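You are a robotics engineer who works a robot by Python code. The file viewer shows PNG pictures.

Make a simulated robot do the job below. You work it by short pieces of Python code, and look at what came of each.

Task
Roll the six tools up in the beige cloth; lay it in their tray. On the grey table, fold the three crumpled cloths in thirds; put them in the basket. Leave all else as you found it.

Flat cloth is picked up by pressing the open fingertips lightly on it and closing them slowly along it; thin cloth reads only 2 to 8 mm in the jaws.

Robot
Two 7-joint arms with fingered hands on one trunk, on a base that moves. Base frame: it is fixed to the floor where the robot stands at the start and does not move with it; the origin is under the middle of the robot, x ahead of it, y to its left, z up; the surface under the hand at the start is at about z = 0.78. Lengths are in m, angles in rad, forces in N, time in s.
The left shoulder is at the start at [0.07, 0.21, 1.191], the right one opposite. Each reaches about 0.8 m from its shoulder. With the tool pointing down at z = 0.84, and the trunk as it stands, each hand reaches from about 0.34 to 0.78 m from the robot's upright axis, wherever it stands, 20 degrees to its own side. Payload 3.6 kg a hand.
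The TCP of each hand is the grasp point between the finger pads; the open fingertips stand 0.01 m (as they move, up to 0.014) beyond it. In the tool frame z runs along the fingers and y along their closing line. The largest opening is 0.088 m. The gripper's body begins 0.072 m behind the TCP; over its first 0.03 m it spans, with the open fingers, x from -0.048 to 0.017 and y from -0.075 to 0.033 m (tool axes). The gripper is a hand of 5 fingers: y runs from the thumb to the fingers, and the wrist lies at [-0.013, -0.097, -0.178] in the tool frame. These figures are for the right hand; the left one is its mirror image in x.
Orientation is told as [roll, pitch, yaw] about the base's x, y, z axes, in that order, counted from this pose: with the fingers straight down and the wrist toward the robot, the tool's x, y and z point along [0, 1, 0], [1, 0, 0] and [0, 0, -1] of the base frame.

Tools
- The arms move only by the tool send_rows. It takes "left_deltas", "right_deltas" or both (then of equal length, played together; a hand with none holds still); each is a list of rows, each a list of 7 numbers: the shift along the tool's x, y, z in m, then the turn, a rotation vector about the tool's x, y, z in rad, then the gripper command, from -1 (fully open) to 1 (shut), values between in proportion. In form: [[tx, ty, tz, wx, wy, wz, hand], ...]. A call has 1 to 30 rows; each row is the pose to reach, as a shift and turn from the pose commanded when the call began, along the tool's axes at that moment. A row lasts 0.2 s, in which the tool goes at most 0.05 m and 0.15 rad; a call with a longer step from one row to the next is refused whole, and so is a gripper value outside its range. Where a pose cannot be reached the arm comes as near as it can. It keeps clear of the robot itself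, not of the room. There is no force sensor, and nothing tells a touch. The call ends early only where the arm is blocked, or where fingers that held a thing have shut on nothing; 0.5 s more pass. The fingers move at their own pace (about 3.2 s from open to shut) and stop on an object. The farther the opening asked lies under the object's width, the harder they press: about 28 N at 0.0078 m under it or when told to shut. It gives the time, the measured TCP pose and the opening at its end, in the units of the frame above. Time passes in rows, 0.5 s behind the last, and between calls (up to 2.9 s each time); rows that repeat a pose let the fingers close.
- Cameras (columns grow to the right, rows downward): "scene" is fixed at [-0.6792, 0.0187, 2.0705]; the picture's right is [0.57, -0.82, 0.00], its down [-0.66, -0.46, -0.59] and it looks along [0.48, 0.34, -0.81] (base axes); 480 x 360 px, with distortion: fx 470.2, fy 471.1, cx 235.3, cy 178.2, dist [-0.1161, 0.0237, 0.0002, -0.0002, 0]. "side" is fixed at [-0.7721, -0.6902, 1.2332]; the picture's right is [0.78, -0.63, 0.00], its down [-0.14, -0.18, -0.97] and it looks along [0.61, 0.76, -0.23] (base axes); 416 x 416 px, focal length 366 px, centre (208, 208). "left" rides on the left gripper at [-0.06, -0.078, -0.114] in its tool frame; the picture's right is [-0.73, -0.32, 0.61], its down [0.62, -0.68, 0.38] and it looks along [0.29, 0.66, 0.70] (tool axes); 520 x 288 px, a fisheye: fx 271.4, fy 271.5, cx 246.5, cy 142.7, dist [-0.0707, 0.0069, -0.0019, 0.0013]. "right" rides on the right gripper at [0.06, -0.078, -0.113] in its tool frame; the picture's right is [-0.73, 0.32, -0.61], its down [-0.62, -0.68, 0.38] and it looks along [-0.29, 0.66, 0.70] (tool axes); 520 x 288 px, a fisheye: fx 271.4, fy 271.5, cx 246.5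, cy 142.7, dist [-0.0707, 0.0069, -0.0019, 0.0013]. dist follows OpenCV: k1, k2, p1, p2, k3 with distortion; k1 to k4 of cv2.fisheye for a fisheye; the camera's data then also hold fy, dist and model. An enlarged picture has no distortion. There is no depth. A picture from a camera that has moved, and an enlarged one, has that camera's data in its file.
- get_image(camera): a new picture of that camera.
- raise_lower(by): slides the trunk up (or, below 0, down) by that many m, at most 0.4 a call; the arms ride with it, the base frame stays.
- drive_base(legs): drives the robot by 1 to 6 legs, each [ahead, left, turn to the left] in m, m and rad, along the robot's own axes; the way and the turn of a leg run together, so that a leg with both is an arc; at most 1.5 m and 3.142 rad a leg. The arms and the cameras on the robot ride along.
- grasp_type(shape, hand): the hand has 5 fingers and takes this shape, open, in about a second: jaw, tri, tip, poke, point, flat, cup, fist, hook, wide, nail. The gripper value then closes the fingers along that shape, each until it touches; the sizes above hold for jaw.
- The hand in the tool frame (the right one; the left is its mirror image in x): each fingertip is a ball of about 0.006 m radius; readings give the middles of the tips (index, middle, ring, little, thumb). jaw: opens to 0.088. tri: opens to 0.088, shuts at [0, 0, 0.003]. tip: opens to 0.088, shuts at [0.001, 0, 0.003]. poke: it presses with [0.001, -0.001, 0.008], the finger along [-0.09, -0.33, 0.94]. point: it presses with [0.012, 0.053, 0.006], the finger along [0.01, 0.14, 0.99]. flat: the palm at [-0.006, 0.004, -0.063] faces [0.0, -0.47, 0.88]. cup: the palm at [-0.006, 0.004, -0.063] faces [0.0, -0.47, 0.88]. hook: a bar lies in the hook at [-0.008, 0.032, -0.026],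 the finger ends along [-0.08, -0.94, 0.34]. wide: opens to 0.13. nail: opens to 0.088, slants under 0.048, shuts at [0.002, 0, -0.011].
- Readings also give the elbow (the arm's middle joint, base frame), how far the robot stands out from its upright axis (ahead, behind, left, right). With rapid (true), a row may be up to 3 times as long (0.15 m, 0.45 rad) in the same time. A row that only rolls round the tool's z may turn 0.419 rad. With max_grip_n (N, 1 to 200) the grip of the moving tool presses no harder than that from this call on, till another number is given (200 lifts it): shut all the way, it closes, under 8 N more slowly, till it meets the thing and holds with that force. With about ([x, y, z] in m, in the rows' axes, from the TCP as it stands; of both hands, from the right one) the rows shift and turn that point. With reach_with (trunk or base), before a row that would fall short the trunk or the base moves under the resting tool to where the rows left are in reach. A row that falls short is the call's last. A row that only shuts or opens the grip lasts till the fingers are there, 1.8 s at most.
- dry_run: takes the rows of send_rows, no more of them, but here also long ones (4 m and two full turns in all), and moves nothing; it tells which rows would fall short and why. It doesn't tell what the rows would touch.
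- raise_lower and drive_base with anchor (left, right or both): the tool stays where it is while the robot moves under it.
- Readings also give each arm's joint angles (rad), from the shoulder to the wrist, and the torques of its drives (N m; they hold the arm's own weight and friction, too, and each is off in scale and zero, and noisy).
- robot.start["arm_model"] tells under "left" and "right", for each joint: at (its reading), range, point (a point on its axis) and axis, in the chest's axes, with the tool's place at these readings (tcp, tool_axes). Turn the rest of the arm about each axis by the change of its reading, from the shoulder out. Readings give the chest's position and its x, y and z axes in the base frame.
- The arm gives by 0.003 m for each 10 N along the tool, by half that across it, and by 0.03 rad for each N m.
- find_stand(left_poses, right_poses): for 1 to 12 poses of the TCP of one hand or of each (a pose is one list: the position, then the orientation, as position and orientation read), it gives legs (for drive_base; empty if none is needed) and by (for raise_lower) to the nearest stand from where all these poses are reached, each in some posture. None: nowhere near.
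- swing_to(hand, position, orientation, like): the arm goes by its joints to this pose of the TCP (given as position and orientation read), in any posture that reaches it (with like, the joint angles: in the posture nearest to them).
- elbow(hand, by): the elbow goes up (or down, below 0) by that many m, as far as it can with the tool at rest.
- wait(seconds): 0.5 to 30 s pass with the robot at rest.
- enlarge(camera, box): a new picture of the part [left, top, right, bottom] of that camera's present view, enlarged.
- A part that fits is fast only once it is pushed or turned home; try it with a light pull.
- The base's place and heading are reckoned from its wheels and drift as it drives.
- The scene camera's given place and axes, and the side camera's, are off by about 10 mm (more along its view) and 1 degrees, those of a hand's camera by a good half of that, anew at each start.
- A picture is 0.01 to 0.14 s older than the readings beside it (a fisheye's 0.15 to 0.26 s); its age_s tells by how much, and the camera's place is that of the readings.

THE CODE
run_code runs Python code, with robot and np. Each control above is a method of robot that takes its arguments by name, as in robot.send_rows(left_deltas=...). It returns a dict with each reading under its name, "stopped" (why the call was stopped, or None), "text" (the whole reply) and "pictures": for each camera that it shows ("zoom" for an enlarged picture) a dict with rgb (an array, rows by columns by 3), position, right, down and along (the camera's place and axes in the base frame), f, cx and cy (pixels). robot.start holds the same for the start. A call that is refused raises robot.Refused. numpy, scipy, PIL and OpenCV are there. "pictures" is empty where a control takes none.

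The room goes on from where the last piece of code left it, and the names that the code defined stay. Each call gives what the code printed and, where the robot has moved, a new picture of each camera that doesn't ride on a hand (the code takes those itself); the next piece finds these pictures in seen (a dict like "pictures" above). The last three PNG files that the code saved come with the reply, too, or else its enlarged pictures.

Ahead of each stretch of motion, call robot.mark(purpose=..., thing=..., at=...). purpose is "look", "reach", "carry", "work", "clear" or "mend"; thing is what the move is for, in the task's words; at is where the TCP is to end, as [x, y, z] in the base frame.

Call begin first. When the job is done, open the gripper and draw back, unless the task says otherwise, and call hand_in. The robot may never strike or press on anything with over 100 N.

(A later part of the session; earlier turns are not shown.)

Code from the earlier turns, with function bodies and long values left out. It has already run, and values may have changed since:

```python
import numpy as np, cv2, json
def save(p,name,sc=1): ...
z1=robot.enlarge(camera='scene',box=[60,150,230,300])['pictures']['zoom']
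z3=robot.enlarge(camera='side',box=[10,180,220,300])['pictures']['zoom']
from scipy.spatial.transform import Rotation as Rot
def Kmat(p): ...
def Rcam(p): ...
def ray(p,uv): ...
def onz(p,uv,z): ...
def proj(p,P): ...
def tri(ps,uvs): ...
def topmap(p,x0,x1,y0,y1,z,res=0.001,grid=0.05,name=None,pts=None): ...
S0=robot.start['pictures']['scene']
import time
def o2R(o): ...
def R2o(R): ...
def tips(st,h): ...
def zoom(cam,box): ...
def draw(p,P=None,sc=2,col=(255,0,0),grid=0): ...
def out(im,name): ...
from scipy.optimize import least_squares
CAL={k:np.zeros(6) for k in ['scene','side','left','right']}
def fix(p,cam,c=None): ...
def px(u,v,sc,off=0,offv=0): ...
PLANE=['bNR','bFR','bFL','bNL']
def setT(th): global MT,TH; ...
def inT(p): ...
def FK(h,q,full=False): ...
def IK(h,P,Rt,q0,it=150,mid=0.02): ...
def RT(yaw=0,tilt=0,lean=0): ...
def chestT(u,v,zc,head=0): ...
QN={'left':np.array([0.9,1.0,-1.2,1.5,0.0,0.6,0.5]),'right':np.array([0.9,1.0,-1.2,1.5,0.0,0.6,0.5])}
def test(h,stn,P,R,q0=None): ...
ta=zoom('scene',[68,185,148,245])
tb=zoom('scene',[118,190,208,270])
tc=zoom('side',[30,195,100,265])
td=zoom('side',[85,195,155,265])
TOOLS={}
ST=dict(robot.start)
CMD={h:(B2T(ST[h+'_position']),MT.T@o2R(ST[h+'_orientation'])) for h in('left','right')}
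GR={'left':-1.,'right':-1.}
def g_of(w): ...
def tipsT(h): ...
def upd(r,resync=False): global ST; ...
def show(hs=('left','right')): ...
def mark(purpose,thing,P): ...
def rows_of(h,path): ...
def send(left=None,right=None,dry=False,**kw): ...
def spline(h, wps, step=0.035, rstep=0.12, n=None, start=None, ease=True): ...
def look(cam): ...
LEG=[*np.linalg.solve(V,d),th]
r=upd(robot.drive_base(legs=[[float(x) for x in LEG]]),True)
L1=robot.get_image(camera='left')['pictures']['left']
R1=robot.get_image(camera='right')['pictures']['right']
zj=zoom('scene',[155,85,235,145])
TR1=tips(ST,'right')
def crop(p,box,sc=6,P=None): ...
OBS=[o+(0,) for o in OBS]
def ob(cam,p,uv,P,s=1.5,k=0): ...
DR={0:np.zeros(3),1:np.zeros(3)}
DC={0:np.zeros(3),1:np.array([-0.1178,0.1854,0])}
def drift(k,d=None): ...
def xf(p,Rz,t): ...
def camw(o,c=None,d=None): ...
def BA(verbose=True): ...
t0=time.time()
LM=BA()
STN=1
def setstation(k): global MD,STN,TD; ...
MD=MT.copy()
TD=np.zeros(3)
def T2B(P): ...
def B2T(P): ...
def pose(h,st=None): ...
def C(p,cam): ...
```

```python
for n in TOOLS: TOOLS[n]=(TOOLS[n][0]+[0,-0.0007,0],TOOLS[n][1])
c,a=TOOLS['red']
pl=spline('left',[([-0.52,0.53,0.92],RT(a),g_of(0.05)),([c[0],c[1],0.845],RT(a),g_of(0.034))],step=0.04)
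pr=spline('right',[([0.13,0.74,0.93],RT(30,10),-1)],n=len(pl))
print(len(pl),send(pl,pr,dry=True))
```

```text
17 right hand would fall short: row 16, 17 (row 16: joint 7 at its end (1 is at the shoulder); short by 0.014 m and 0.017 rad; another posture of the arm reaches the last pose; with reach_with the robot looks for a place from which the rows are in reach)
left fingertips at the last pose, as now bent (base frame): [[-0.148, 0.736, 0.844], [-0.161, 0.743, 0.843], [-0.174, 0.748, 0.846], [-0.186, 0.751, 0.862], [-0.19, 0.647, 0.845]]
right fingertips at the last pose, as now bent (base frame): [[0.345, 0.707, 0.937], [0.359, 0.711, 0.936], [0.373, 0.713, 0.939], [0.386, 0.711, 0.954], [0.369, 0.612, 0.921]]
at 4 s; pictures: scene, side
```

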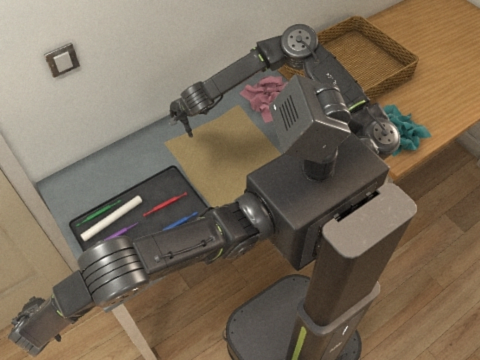

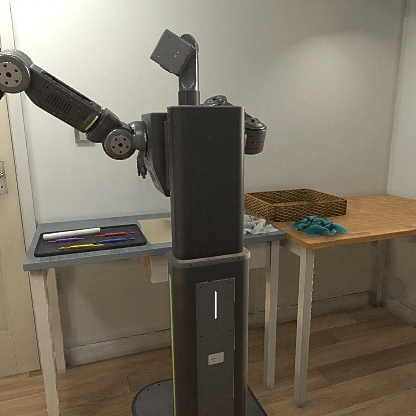

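```python
def chest(): return B2T(ST['chest position']),MD.T@np.array(ST['chest axes']).T
def ik(h,P,R,q0=None,ch=None):
    c,Rc=chest() if ch is None else ch
    q,ep,er,pts=IK(h,Rc.T@(np.array(P)-c),Rc.T@R,ST[h+'_joint angles'] if q0 is None else q0)
    return q.round(2),round(ep,3),round(er,2),(pts[3]@Rc.T+c).round(2)
c0,Rc0=chest()
for h in('left','right'):
    p,R=FK(h,ST[h+'_joint angles']);print(h,Rc0@p+c0,pose(h)[0])
print(ik('right',[0.13,0.74,0.93],RT(30,10),QN['right']))
print(ik('right',[0.13,0.74,0.93],RT(0,15),QN['right']))
print(ik('right',[0.13,0.74,0.93],RT(30,10),[1.0,0.9,-1.4,1.2,0.9,-0.5,0.3]))
print(ik('left',[c[0],c[1],0.845],RT(a),QN['left']))
q=ST['left_joint angles']
for P,R,g in pl: q,*rest=ik('left',P,R,q);print(q,rest)
```

```text
left [-0.80935541  0.34130893  0.98721556] [-0.8117214   0.34348292  0.986     ]
right [-0.24648938  0.66656293  1.02086146] [-0.24834581  0.66873736  1.0194    ]
(array([ 1.96,  0.92, -2.52,  1.53, -0.75,  0.18,  2.56]), np.float64(0.0), np.float64(0.0), array([0.28, 0.4 , 1.24]))
(array([ 0.86,  1.04, -1.  ,  1.77,  0.57, -0.89,  0.88]), np.float64(0.0), np.float64(0.0), array([0.29, 0.35, 1.09]))
(array([ 1.08,  1.07, -1.21,  1.53,  1.46, -0.67, -0.15]), np.float64(0.0), np.float64(0.0), array([0.3 , 0.36, 1.12]))
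(array([ 0.61,  1.02, -1.04,  2.11,  0.47, -1.16,  1.04]), np.float64(0.0), np.float64(0.0), array([-0.63,  0.32,  1.05]))
[ 0.24  2.29 -1.42  1.68  0.51  0.64  1.25] [np.float64(0.0), np.float64(0.0), array([-0.63,  0.16,  1.37])]
[ 0.24  2.31 -1.37  1.77  0.5   0.56  1.27] [np.float64(0.0), np.float64(0.0), array([-0.62,  0.16,  1.37])]
[ 0.24  2.33 -1.31  1.88  0.5   0.45  1.29] [np.float64(0.0), np.float64(0.0), array([-0.62,  0.16,  1.38])]
[ 0.24  2.33 -1.24  1.98  0.51  0.34  1.3 ] [np.float64(0.0), np.float64(0.0), array([-0.62,  0.16,  1.38])]
[ 0.22  2.32 -1.17  2.06  0.54  0.23  1.3 ] [np.float64(0.0), np.float64(0.0), array([-0.62,  0.17,  1.38])]
[ 0.21  2.29 -1.09  2.13  0.59  0.12  1.27] [np.float64(0.0), np.float64(0.0), array([-0.62,  0.18,  1.37])]
[ 0.19  2.24 -1.    2.19  0.67 -0.01  1.21] [np.float64(0.0), np.float64(0.0), array([-0.63,  0.18,  1.36])]
[ 0.21  2.16 -0.92  2.24  0.77 -0.15  1.12] [np.float64(0.0), np.float64(0.0), array([-0.64,  0.19,  1.34])]
[ 0.27  2.03 -0.87  2.27  0.83 -0.33  1.03] [np.float64(0.0), np.float64(0.0), array([-0.66,  0.19,  1.31])]
[ 0.31  1.89 -0.83  2.29  0.82 -0.51  1.01] [np.float64(0.0), np.float64(0.0), array([-0.67,  0.19,  1.27])]
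[ 0.3   1.74 -0.75  2.3   0.79 -0.67  1.  ] [np.float64(0.0), np.float64(0.0), array([-0.68,  0.21,  1.23])]
[ 0.3   1.56 -0.69  2.29  0.75 -0.84  0.98] [np.float64(0.0), np.float64(0.0), array([-0.68,  0.23,  1.18])]
[ 0.36  1.39 -0.72  2.27  0.69 -0.98  0.96] [np.float64(0.0), np.float64(0.0), array([-0.68,  0.25,  1.13])]
[ 0.46  1.25 -0.82  2.23  0.62 -1.07  0.97] [np.float64(0.0), np.float64(0.0), array([-0.66,  0.27,  1.1 ])]
[ 0.54  1.13 -0.93  2.18  0.54 -1.13  1.  ] [np.float64(0.0), np.float64(0.0), array([-0.65,  0.29,  1.07])]
[ 0.6   1.05 -1.01  2.14  0.49 -1.15  1.03] [np.float64(0.0), np.float64(0.0), array([-0.63,  0.31,  1.06])]
[ 0.64  1.02 -1.07  2.11  0.47 -1.15  1.05] [np.float64(0.0), np.float64(0.0), array([-0.63,  0.32,  1.05])]
at 4 s; pictures: none, as the robot has not moved
```

```python
HP=np.array([[0,0,0],[0.005,0.06,0.008],[-0.04,0.06,0],[0,-0.056,0.008],[0.06,-0.078,-0.113],[-0.013,-0.097,-0.178],[0,0.04,-0.07]])
def sweep(h,q0,q1):
    c,Rc=chest()
    for t in np.linspace(0,1,9):
        p,R=FK(h,np.array(q0)*(1-t)+np.array(q1)*t);X=(p+(HP*[1 if h=='right' else -1,1,1])@R.T)@Rc.T+c
        print(X[0].round(2),'vmax',X[:,1].max().round(2),'zmin',X[:,2].min().round(2))
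PK=np.array([0.11,0.70,0.94]);RK=RT(10,10)
qk=ik('right',PK,RK,[0.86,1.04,-1.0,1.77,0.57,-0.89,0.88]);print(qk)
sweep('right',ST['right_joint angles'],qk[0])
```

```text
(array([ 0.89,  1.13, -1.03,  1.89,  0.8 , -0.89,  0.7 ]), np.float64(0.0), np.float64(0.0), array([0.31, 0.34, 1.11]))
[-0.25  0.67  1.02] vmax 0.73 zmin 1.01
[-0.3   0.61  1.01] vmax 0.67 zmin 0.97
[-0.32  0.6   1.06] vmax 0.65 zmin 0.99
[-0.31  0.63  1.12] vmax 0.69 zmin 1.06
[-0.25  0.7   1.15] vmax 0.73 zmin 1.1
[-0.15  0.76  1.13] vmax 0.79 zmin 1.06
[-0.05  0.79  1.07] vmax 0.81 zmin 1.03
[0.05 0.76 1.  ] vmax 0.82 zmin 0.97
[0.11 0.7  0.94] vmax 0.76 zmin 0.92
at 4 s; pictures: none, as the robot has not moved
```

```python
def swing(h,P,R,like):
    r=robot.swing_to(hand=h,position=[float(x) for x in T2B(P)],orientation=[float(x) for x in R2o(MD@R)],like=[float(x) for x in like])
    upd(r);CMD[h]=(np.array(P,float),R)
    if r.get('stopped'): print('STOPPED',r['stopped'])
    return r
mark('clear','room over the beige cloth for the tools',PK)
swing('right',PK,RK,qk[0]);show()
c,a=TOOLS['red']
mark('reach','red tool',[c[0],c[1],0.797])
pl=spline('left',[([-0.52,0.53,0.92],RT(a),g_of(0.05)),([c[0],c[1],0.845],RT(a),g_of(0.034))],step=0.04)
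send(pl);show();print(ST['left_fingertips'])
L2=robot.get_image(camera='left')['pictures']['left'];R2=robot.get_image(camera='right')['pictures']['right']
def toolpts(n,L=0.04):
    c,a=TOOLS[n];d=np.array([np.cos(np.radians(a)),np.sin(np.radians(a)),0]);return np.array([c-L*d,c,c+L*d])
out(np.vstack([draw(C(L2,'left'),np.vstack([tipsT('left'),toolpts('red'),LM['redR']@MT,LM['bFL']@MT])),draw(C(R2,'right'),np.vstack([tipsT('right'),LM['bFL']@MT,LM['bFR']@MT]))]),'c.png')
```

```text
left [-0.8118  0.3434  0.9857] err mm [-0.1 -0.1 -0.3] deg [ 0. -0. -0.] w 0.0877 q [0.227, 2.283, -1.445, 1.646, 0.531, 0.679, 1.229] tq [0.56, 13.8, 1.33, -1.94, 0.24, 0.21, -0.11] elb [-0.63  0.16  1.37]
right [0.1101 0.7002 0.94  ] err mm [0.1 0.2 0. ] deg [ 0.  -0.1  0. ] w 0.0877 q [0.862, 1.124, -0.993, 1.895, 0.796, -0.895, 0.682] tq [7.46, 3.78, 4.31, 3.68, -0.31, 0.25, 0.06] elb [0.31 0.33 1.1 ]
t 7.3 chest [-0.167  0.134  1.19 ] stopped None
left [-0.3822  0.5971  0.8459] err mm [ 0.2 -0.6  0.9] deg [0.  0.1 0.2] w 0.034 q [0.265, 0.819, -0.581, 2.126, 0.408, -1.293, 0.757] tq [5.78, 6.47, 2.8, 4.17, -0.17, 0.38, -0.07] elb [-0.59  0.28  0.98]
right [0.1108 0.7    0.9399] err mm [ 0.8 -0.  -0.1] deg [0. 0. 0.] w 0.0877 q [0.86, 1.127, -0.993, 1.899, 0.794, -0.895, 0.686] tq [7.57, 3.62, 4.24, 3.5, -0.35, 0.32, -0.02] elb [0.31 0.33 1.1 ]
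t 11.9 chest [-0.166  0.135  1.191] stopped None
[[-0.005, 0.0224, 0.0036], [0.0089, 0.0235, 0.0033], [0.0234, 0.0241, -0.0001], [0.0351, 0.0254, -0.01], [0.0001, -0.0244, 0.0013]]
at 12 s; pictures: scene, side, c.png
```

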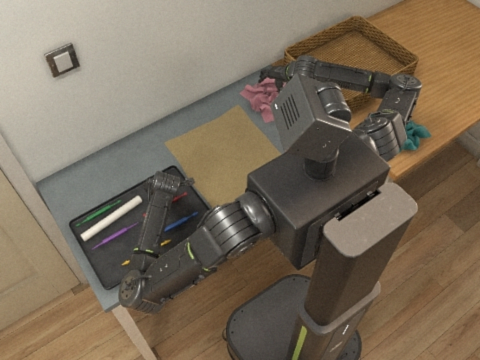

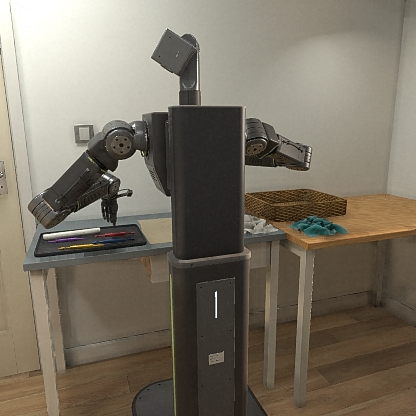

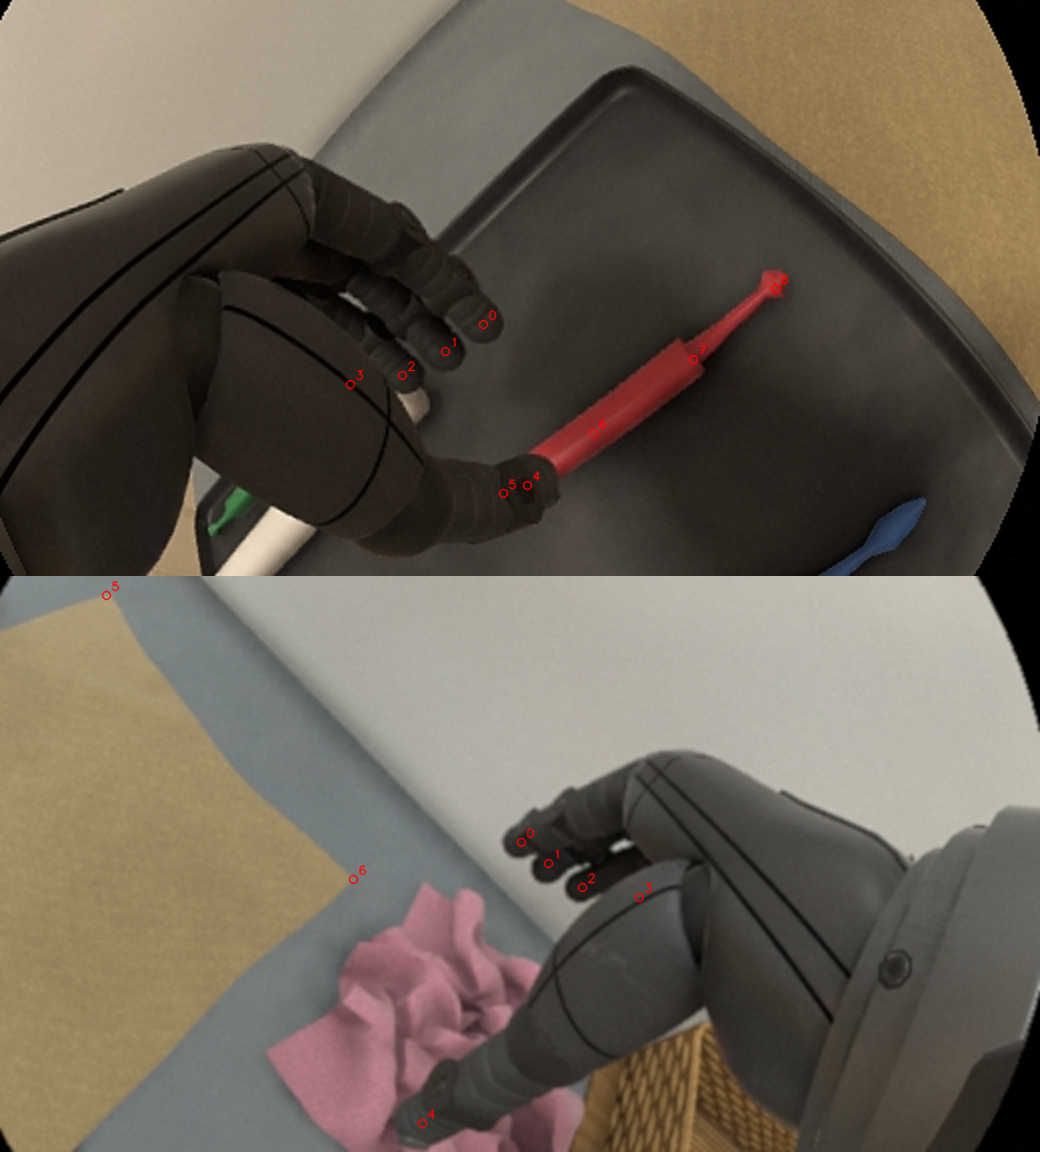

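```python
ob('left',L2,px(773,284,2),'redR',0.7,1);ob('right',R2,px(353,880,2,0,576),'bFR',0.7,1);ob('right',R2,px(109,591,2,0,576),'bFL',1.0,1)
ob('left',L2,px(926,499,2),'bluR',0.8,1);ob('scene',tb,px(1316,150,1.5,720),'bluR');ob('side',td,px(1214,441,1.7,707),'bluR')
ob('right',R2,px(266,1053,2,0,576),'pink1',0.7,1)
LM=BA();setstation(1)
zk=zoom('side',[80,185,150,255])
out(draw(C(zk,'side'),tipsT('left'),2),'a.png')
c,a=TOOLS['red']
UC=-0.098
p=spline('left',[([c[0],c[1],0.7935],RT(a)),([c[0],c[1],0.85],RT(a)),([UC,0.692,0.85],RT(0)),([UC,0.692,0.793],RT(0))])
print(send(p,dry=True))
```

```text
cost 20.00036284825907 z 0.780976385179995 +- 0.0014802267737109402 drift {0: array([0., 0., 0.]), 1: array([ 0.0047658 , -0.0024275 , -0.02074031])}
scene [ 0.003  -0.0038  0.0141 -0.0145 -0.0195  0.0063]
side [-0.0017 -0.0061  0.0117  0.0032 -0.0054  0.0081]
left [0.0022 0.0019 0.0177 0.0066 0.0005 0.0083]
right [ 0.     -0.0023 -0.0047 -0.0014  0.0069  0.0114]
{'bFL': [-0.2567, 0.8321, 0.7811], 'bFR': [0.066, 0.8329, 0.7809], 'bNL': [-0.2629, 0.4547, 0.7809], 'bNR': [0.0576, 0.449, 0.7811], 'bluR': [-0.3131, 0.5103, 0.7914], 'g1': [0.1017, 0.441, 0.7806], 'g2': [0.0969, 0.5901, 0.7811], 'grL': [-0.6504, 0.6891, 0.7938], 'grR': [-0.5, 0.6934, 0.7915], 'pink1': [0.0941, 0.6998, 0.7782], 'pink2': [0.1049, 0.8826, 0.7792], 'puL': [-0.6524, 0.5876, 0.7908], 'puR': [-0.4873, 0.5881, 0.7903], 'redR': [-0.3088, 0.5937, 0.7916], 't1': [0.555, 0.4938, 0.7756], 't2': [0.5464, 0.4098, 0.8054], 't3': [0.546, 0.2983, 0.7807], 't4': [0.3674, 0.3144, 0.7802], 'tNL': [-0.703, 0.3933, 0.7809], 'y1': [-0.5971, 0.4871, 0.7907], 'y2': [-0.4334, 0.4737, 0.7927]}
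every row is in reach
left fingertips at the last pose, as now bent (base frame): [[0.142, 0.711, 0.79], [0.128, 0.716, 0.791], [0.115, 0.721, 0.794], [0.103, 0.726, 0.804], [0.122, 0.668, 0.792]]
at 12 s; pictures: scene, side, a.png
```

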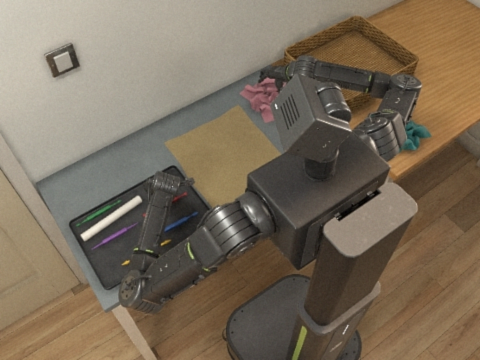

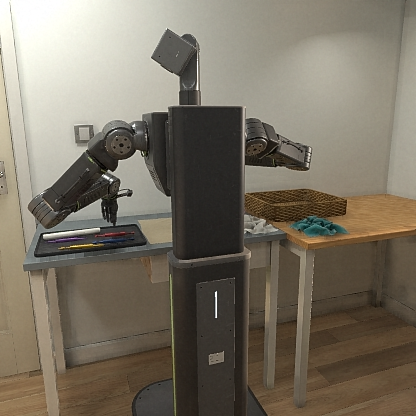

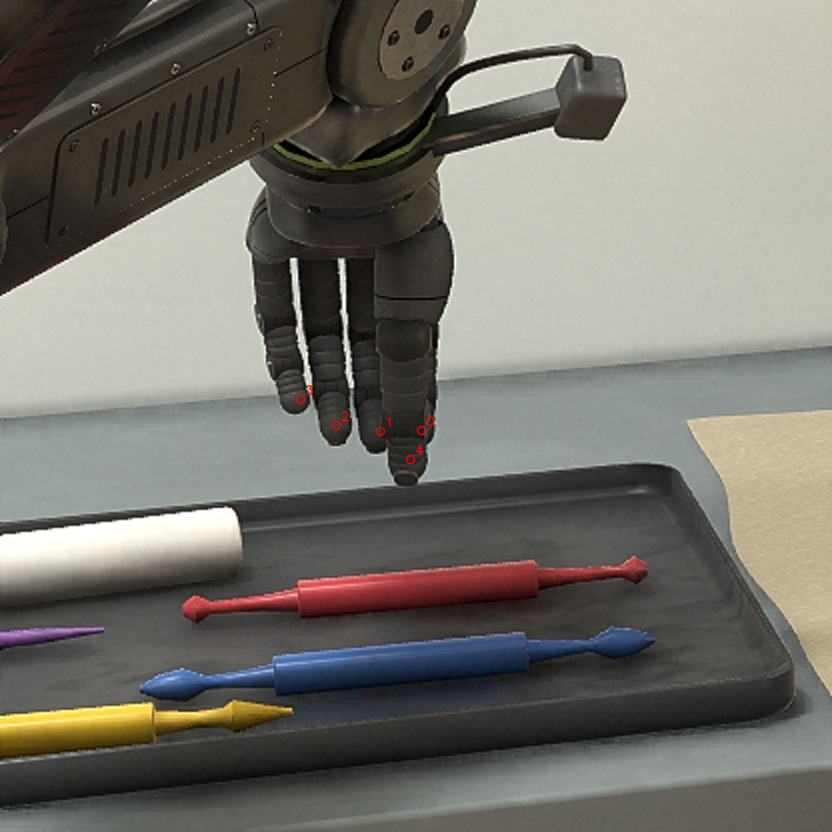

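```python
def grip(h,g,n=1,**kw):
    return send(**{h:[(CMD[h][0],CMD[h][1],g)]*n},**kw)
c,a=TOOLS['red'];c=c+[0,-0.0005,0]
send(spline('left',[([c[0],c[1],0.7945],RT(a))],step=0.02));show(['left'])
grip('left',1.0,1,max_grip_n=5);show(['left']);print(ST['left_fingertips'])
Lx=look('left');zk=C(zoom('side',[80,195,150,265]),'side')
out(draw(Lx,tipsT('left')),'a.png');out(draw(zk,tipsT('left'),2),'b.png')
```

```text
left [-0.3826  0.5966  0.7951] err mm [-0.2 -0.7  0.6] deg [ 0.   0.1 -0. ] w 0.034 q [0.202, 0.777, -0.62, 2.011, 0.318, -1.161, 0.752] tq [4.96, 5.39, 2.54, 3.82, -0.23, 0.37, -0.05] elb [-0.58  0.27  0.97]
t 13.4 chest [-0.168  0.134  1.191] stopped None
left [-0.3827  0.5965  0.7952] err mm [-0.3 -0.8  0.7] deg [ 0.   0.1 -0. ] w 0.0067 q [0.202, 0.777, -0.62, 2.011, 0.318, -1.162, 0.752] tq [5.57, 5.72, 2.51, 3.96, -0.12, 0.28, -0.11] elb [-0.58  0.27  0.97]
t 15.3 chest [-0.168  0.134  1.191] stopped None
[[-0.0062, 0.0071, 0.004], [0.0104, 0.0072, 0.0026], [0.0243, 0.0038, 0.0008], [0.0352, 0.0014, -0.0098], [-0.0012, -0.015, 0.0026]]
at 15 s; pictures: scene, side, a.png, b.png
```

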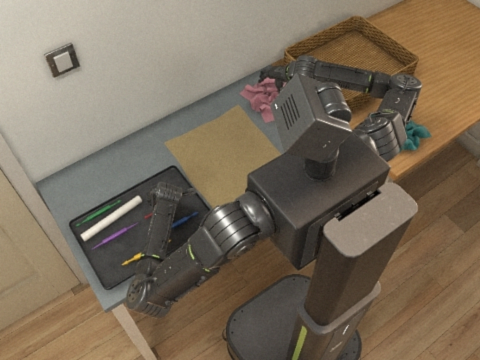

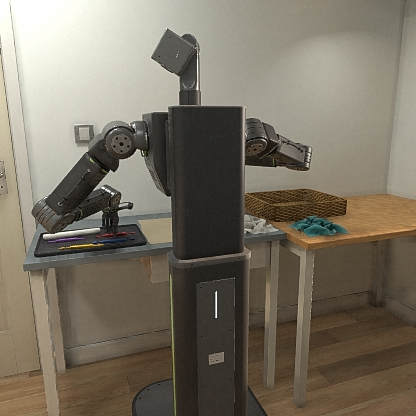

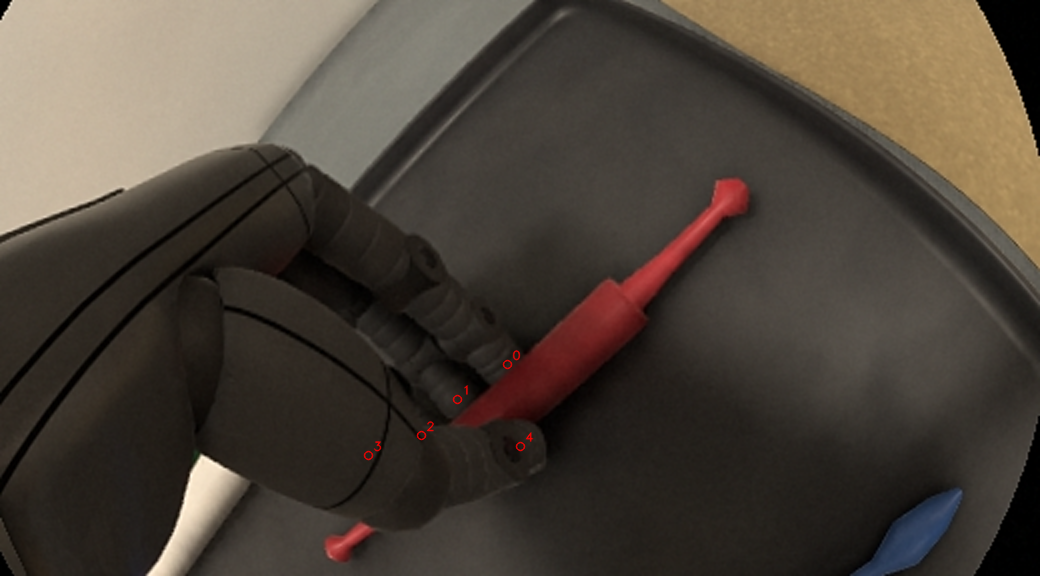

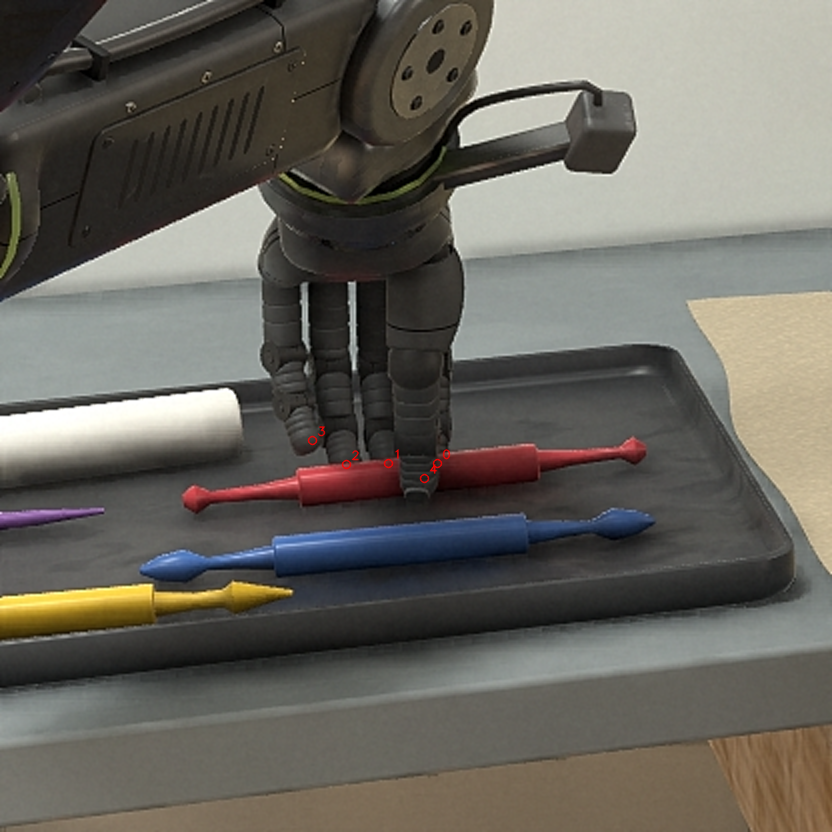

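```python
def held(p,a,b,z=0.791,sc=2):
    P1=onz(p,px(*a,sc),z);P2=onz(p,px(*b,sc),z);d=P2-P1
    P,R=pose('left');ang=np.degrees(np.arctan2(d[1],d[0]));yaw=np.degrees(np.arctan2(-R[1,0],-R[0,0]))
    print('centre',((P1+P2)/2).round(4),'ang',round(ang,1),'len',np.linalg.norm(d).round(3),'offset',((P1+P2)/2-P).round(4),'dyaw',round(ang-yaw,1))
    return R.T@((P1+P2)/2-P),ang-yaw
off,dy=held(Lx,(337,549),(732,198))
def carry(name,off,dy,target,zc=0.845,tilt=0,hover=0):
    R=RT(-dy,tilt);Pt=np.array(target)-R@off;P0=CMD['left'][0]
    mark('carry',name,Pt)
    d=Pt-P0;d[2]=0;d/=np.linalg.norm(d)
    p=spline('left',[(P0+[0,0,0.02],None)],step=0.01,ease=False)
    p+=spline('left',[(np.r_[(P0+0.04*d)[:2],zc],None),(np.r_[(Pt-0.04*d)[:2],max(zc,Pt[2]+0.04)],R),(Pt+[0,0,0.018+hover],R)],start=p[-1],step=0.04)
    if not hover: p+=spline('left',[(Pt,R)],start=p[-1],step=0.007,ease=False)
    send(p);show(['left']);print(ST['left_fingertips']);return Pt,R
Pt,R=carry('red tool',off,dy,[UC,0.692,0.790])
Lx=look('left');Rx=look('right')
out(np.vstack([draw(Lx,tipsT('left')),draw(Rx,tipsT('left'))]),'a.png')
out(draw(C(zoom('scene',[160,100,280,190]),'scene'),tipsT('left'),2),'b.png')
```

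```text
centre [-0.383   0.5924  0.791 ] ang 1.4 len 0.149 offset [-0.0003 -0.004  -0.0042] dyaw 4.6
left [-0.097   0.696   0.7944] err mm [ 0.6 -0.   0.2] deg [ 0.2 -0.   0.1] w 0.0048 q [0.986, 0.066, -1.443, 1.232, 0.377, -1.182, 1.241] tq [10.04, -1.67, 2.96, 2.81, -0.31, 0.25, -0.14] elb [-0.37  0.46  1.02]
t 19.3 chest [-0.167  0.135  1.19 ] stopped None
[[-0.0045, 0.0065, 0.0044], [0.0104, 0.0072, 0.0026], [0.0229, 0.0041, 0.0011], [0.0352, 0.0014, -0.0098], [0.0006, -0.0146, 0.0029]]
at 19 s; pictures: scene, side, a.png, b.png
```

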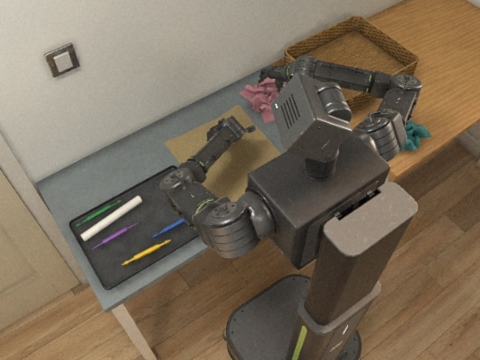

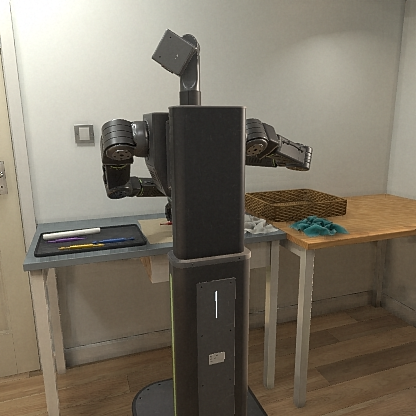

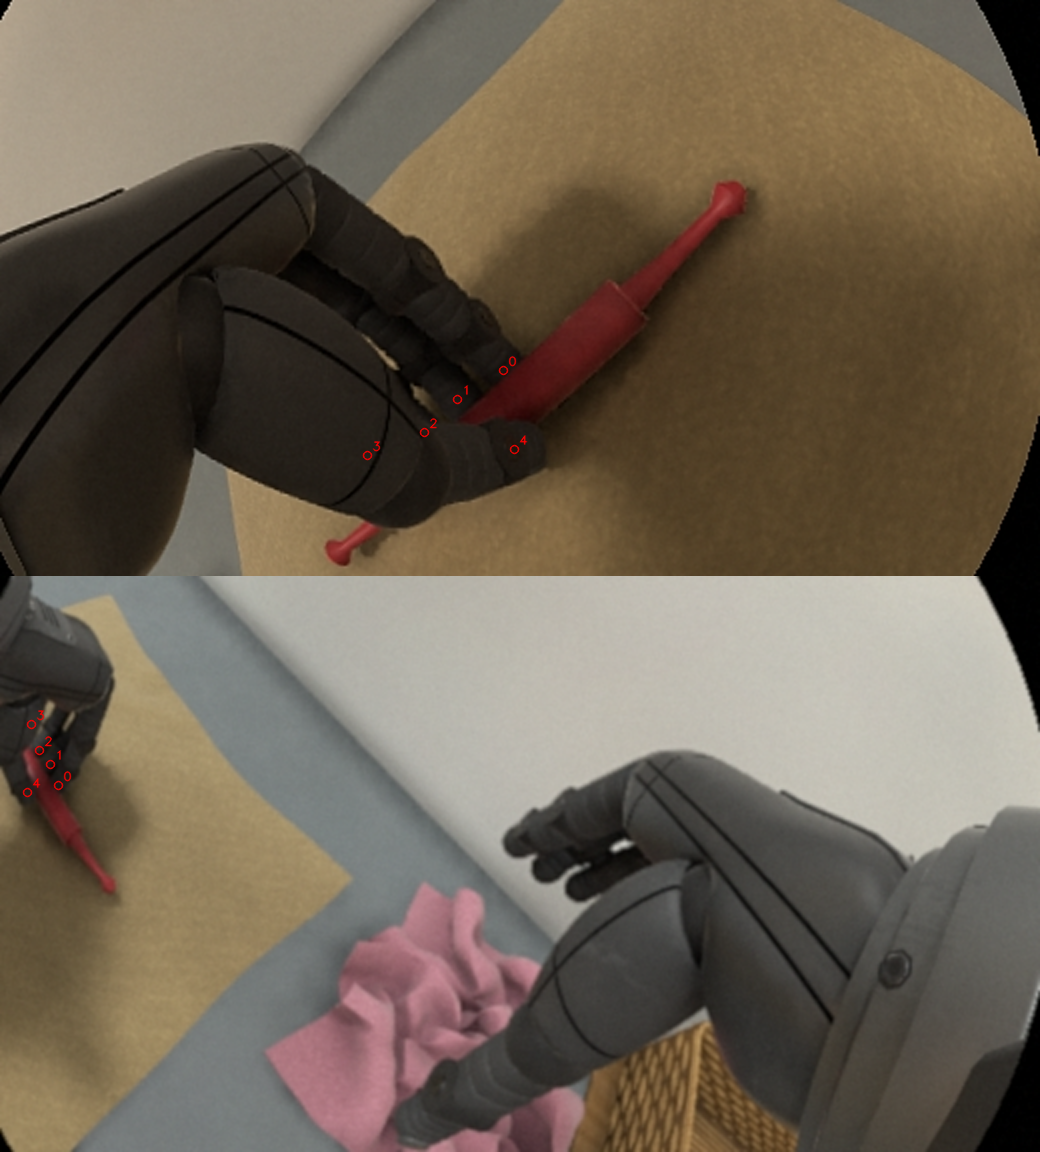

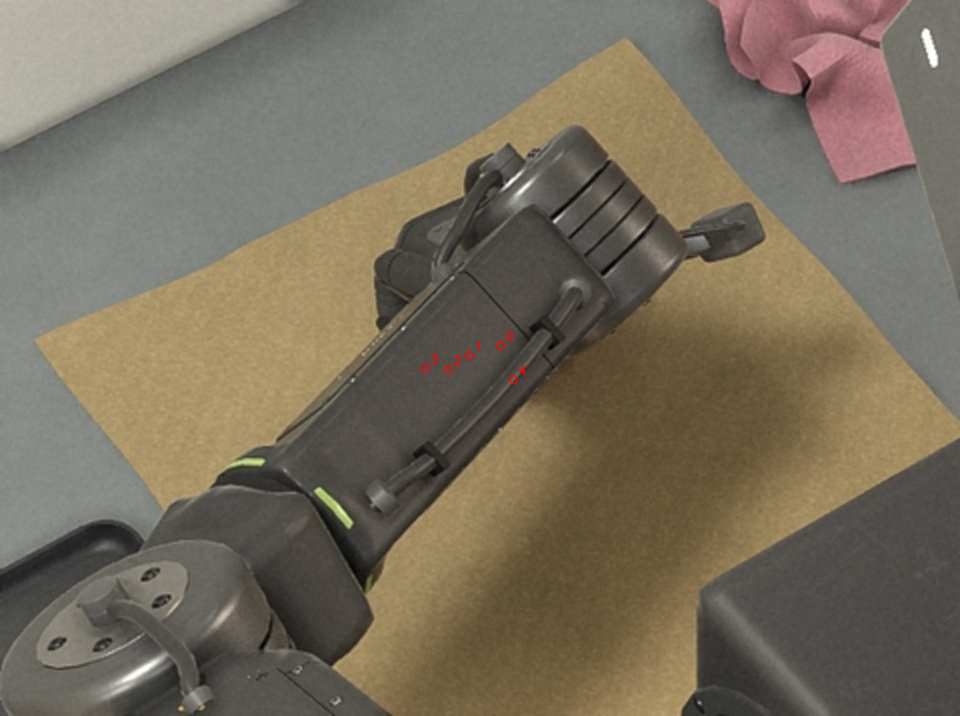

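```python
print(tri([Lx,Rx],[px(729,198,2),px(108,885,2,0,576)]))
def release_to(nxt,w=0.024,wn=0.034,tilt=0,zh=0.835,name=None,dv=0.002):
    P0,R0_=CMD['left'];mark('clear',name or 'tool on the beige cloth',P0+[0,0,0.03])
    grip('left',g_of(w),1);print(ST['left_width'],ST['left_fingertips'])
    c,a=TOOLS[nxt];c=c+[0,dv,0]
    mark('reach',nxt+(' tool' if nxt!='pin' else ' (the white rolling tool)'),[c[0],c[1],0.7945])
    d=c-P0;d[2]=0;d/=np.linalg.norm(d)
    p=spline('left',[(P0+[0,0,0.024],None)],step=0.012,ease=False)
    p+=spline('left',[(np.r_[(P0+0.04*d)[:2],0.86],None),(np.r_[(c-0.04*d)[:2],0.86],RT(a,tilt),g_of(wn)),([c[0],c[1],zh],RT(a,tilt))],start=p[-1],step=0.04)
    send(p);show(['left'])
release_to('blue',tilt=8,name='red tool')
Lx=look('left');Rx=look('right')
out(np.vstack([draw(Lx,np.vstack([tipsT('left'),toolpts('blue')])),draw(Rx,[[UC-0.075,0.692,0.79],[UC+0.075,0.692,0.79]])]),'a.png')
topmap(C(zoom('scene',[160,100,280,190]),'scene'),-0.3,0.1,0.55,0.87,0.79,res=0.0005,name='b.png');
```

```text
(array([-0.02329496,  0.69231058,  0.79104512]), [0.0001, 0.0001])
0.0241 [[-0.0052, 0.0181, 0.0031], [0.0101, 0.0185, 0.0026], [0.0225, 0.0186, 0.0003], [0.036, 0.017, -0.0107], [0.0003, -0.02, 0.0024]]
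left [-0.3966  0.5147  0.8357] err mm [-0.5 -0.5  0.7] deg [0.1 0.2 0.1] w 0.0333 q [1.134, 1.243, -1.953, 2.391, -0.024, -1.103, 1.67] tq [4.75, 4.41, 2.24, 2.85, -0.38, 0.1, -0.11] elb [-0.66  0.31  1.13]
t 24.2 chest [-0.168  0.134  1.191] stopped None
at 24 s; pictures: scene, side, a.png, b.png
```

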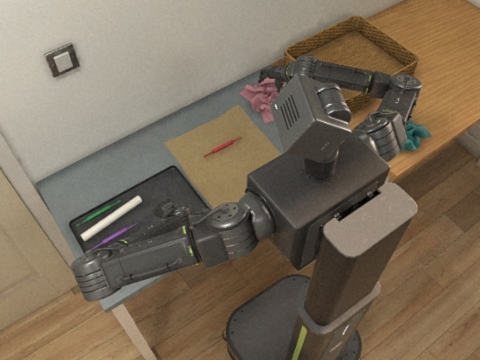

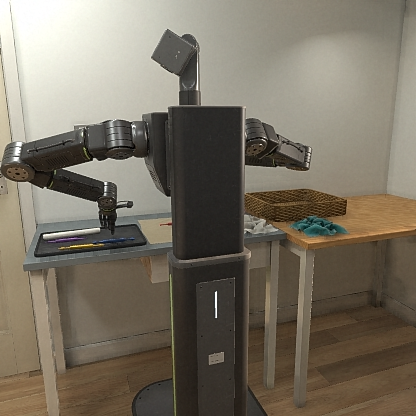

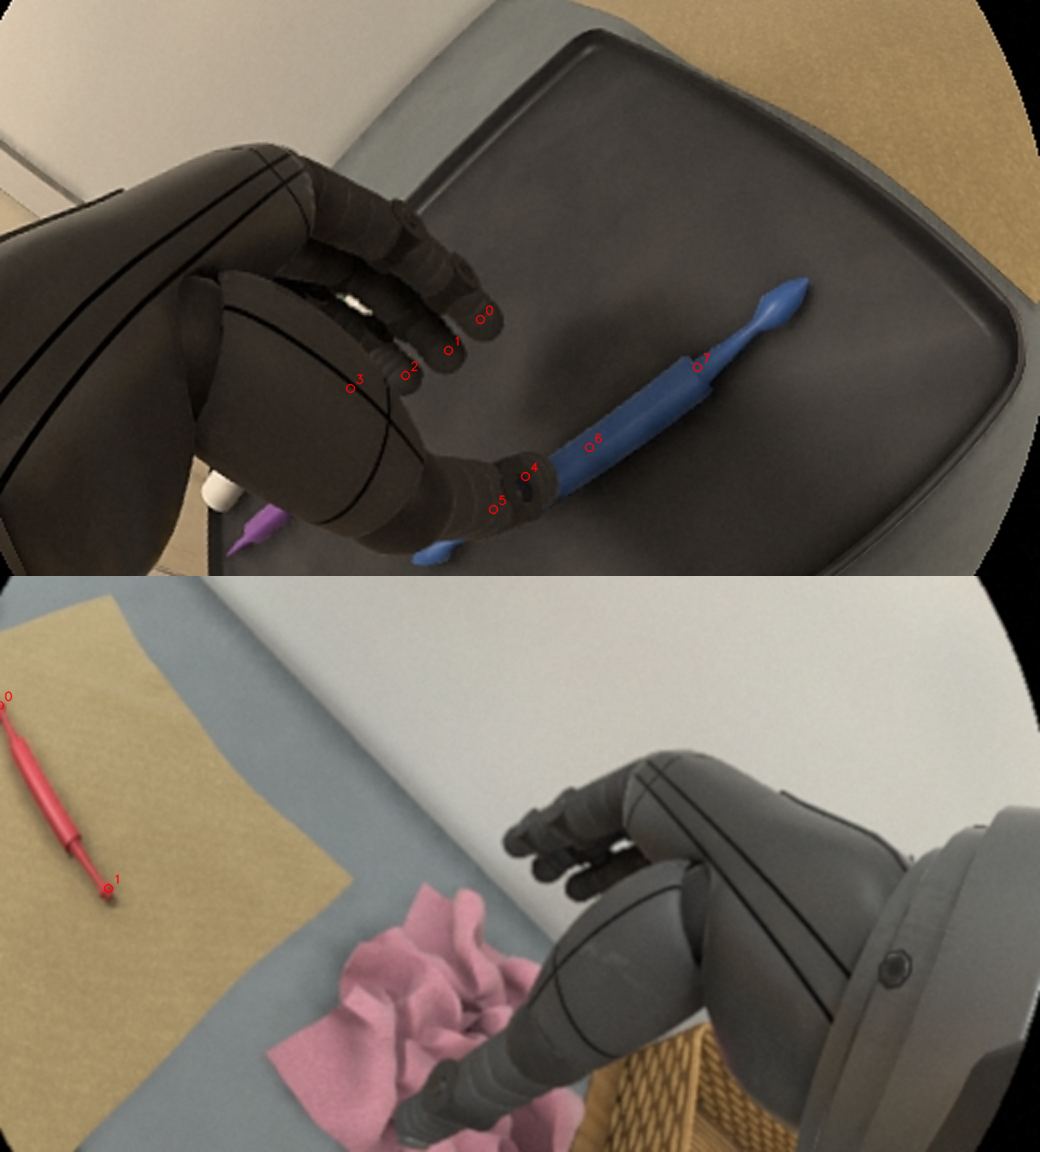

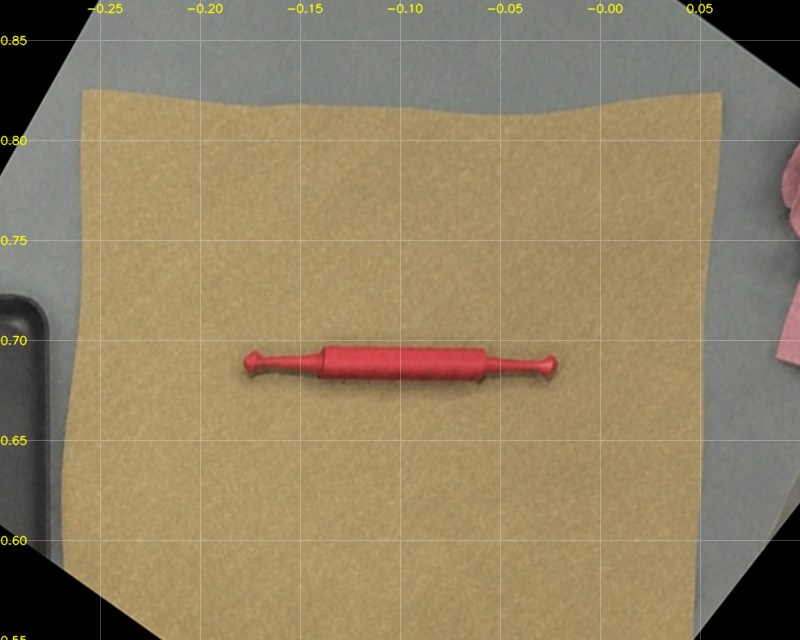

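```python
held(Lx,(412,563),(809,279))
P1=onz(Lx,px(412,563,2),0.791);P2=onz(Lx,px(809,279,2),0.791);cb=(P1+P2)/2
print(onz(Rx,px(107,892,2,0,576),0.7895))
a=TOOLS['blue'][1]
send(spline('left',[([cb[0],cb[1]+0.002,0.7945],RT(a,8))],step=0.02))
grip('left',1.0,1,max_grip_n=5);show(['left']);print(ST['left_fingertips'])
Lx=look('left');out(draw(Lx,tipsT('left')),'a.png')
```

```text
centre [-0.3967  0.5108  0.791 ] ang -1.9 len 0.164 offset [-0.0001 -0.0039 -0.0447] dyaw 0.2
[-0.02198608  0.69012964  0.7895    ]
left [-0.3967  0.5117  0.7965] err mm [-0.  -1.1  2. ] deg [-0.1  0.2  0.1] w 0.0078 q [1.037, 1.182, -1.962, 2.286, -0.133, -1.072, 1.745] tq [4.73, 3.88, 1.96, 2.36, -0.06, 0.05, -0.11] elb [-0.65  0.31  1.11]
t 27.8 chest [-0.168  0.133  1.191] stopped None
[[-0.0055, 0.0071, 0.0046], [0.0107, 0.0072, 0.0024], [0.023, 0.0047, 0.0004], [0.0357, 0.0018, -0.0097], [-0.0004, -0.0149, 0.0024]]
at 28 s; pictures: scene, side, a.png
```

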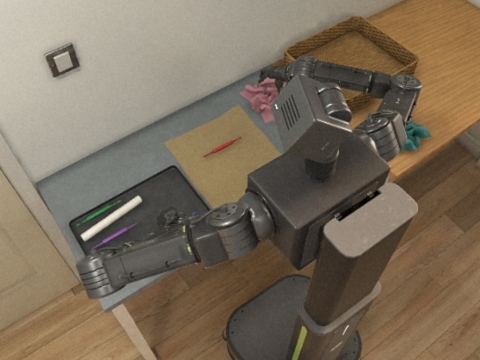

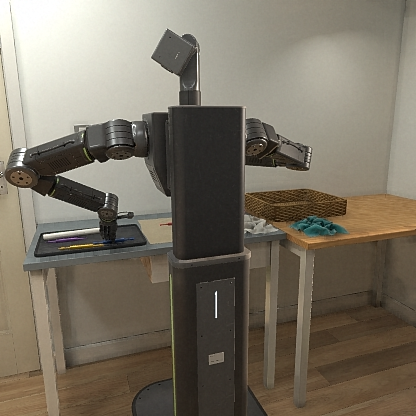

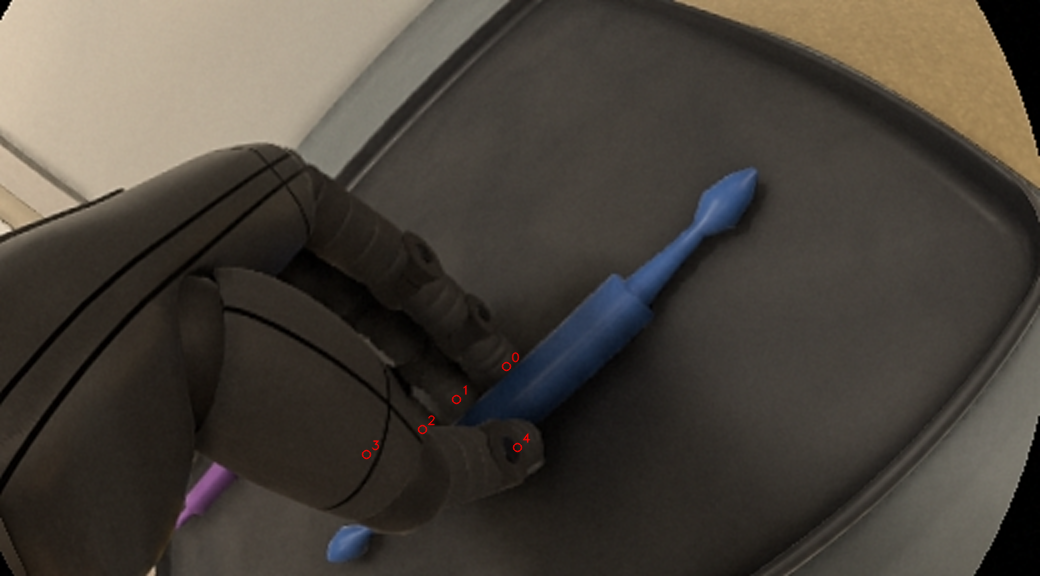

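```python
off,dy=held(Lx,(328,557),(756,169))
Pt,R=carry('blue tool',off,dy,[UC,0.6585,0.7895],tilt=4)
def release_to(nxt,w=0.018,wn=0.034,tilt=0,zh=0.835,name=None,dv=0.001,back=0.002):
    P0,R0_=CMD['left'];mark('clear',name or 'tool on the beige cloth',P0+[0,0,0.03])
    grip('left',g_of(w),1);print(ST['left_width'],ST['left_fingertips'])
    P0=P0+[0,-back,0]
    c,a=TOOLS[nxt];c=c+[0,dv,0]
    mark('reach',nxt+(' tool' if nxt!='pin' else ' (the white rolling tool)'),[c[0],c[1],0.7945])
    d=c-P0;d[2]=0;d/=np.linalg.norm(d)
    p=[(P0+[0,0,0.001],R0_,GR['left'])]
    p+=spline('left',[(P0+[0,0,0.028],None)],step=0.012,ease=False,start=p[-1])
    zc=max(0.86,P0[2]+0.05)
    p+=spline('left',[(np.r_[(P0+0.04*d)[:2],zc],None),(np.r_[(c-0.04*d)[:2],0.86],RT(a,tilt),g_of(wn)),([c[0],c[1],zh],RT(a,tilt))],start=p[-1],step=0.04)
    send(p);show(['left'])
release_to('yellow',tilt=8,name='blue tool',dv=0)
def views(n=None,z=0.79):
    global Lx,Rx
    Lx=look('left');Rx=look('right')
    out(np.vstack([draw(Lx,toolpts(n) if n else None),draw(Rx)]),'a.png')
    topmap(C(zoom('scene',[180,115,260,175]),'scene'),-0.25,0.05,0.58,0.78,z,res=0.0004,name='b.png',grid=0.02)
views('yellow')
```

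```text
centre [-0.3948  0.5091  0.791 ] ang 3.4 len 0.165 offset [ 0.0019 -0.0026 -0.0055] dyaw 5.5
left [-0.0993  0.6615  0.7947] err mm [ 0.4 -0.1 -0.1] deg [0.  0.2 0.2] w 0.0067 q [1.143, 0.129, -1.758, 1.438, 0.412, -1.194, 1.562] tq [9.67, -0.95, 3.43, 2.06, -0.35, 0.11, -0.08] elb [-0.39  0.48  1.06]
t 32.0 chest [-0.167  0.135  1.19 ] stopped None
[[-0.0055, 0.0071, 0.0046], [0.0087, 0.0074, 0.0027], [0.0248, 0.0043, -0.0003], [0.0357, 0.0018, -0.0097], [-0.0004, -0.0149, 0.0024]]
0.0163 [[-0.005, 0.0154, 0.0042], [0.0094, 0.0148, 0.0044], [0.0228, 0.0141, 0.0001], [0.0357, 0.0162, -0.0102], [-0.0001, -0.0166, 0.0034]]
left [-0.515   0.4806  0.835 ] err mm [-0.4 -0.9  0. ] deg [-0.1  0.  -0.2] w 0.0333 q [1.251, 1.681, -2.094, 2.311, -0.093, -0.588, 1.534] tq [2.6, 3.58, 2.69, 2.58, -0.16, 0.02, -0.12] elb [-0.69  0.19  1.18]
t 38.3 chest [-0.169  0.133  1.19 ] stopped None
at 38 s; pictures: scene, side, a.png, b.png
```

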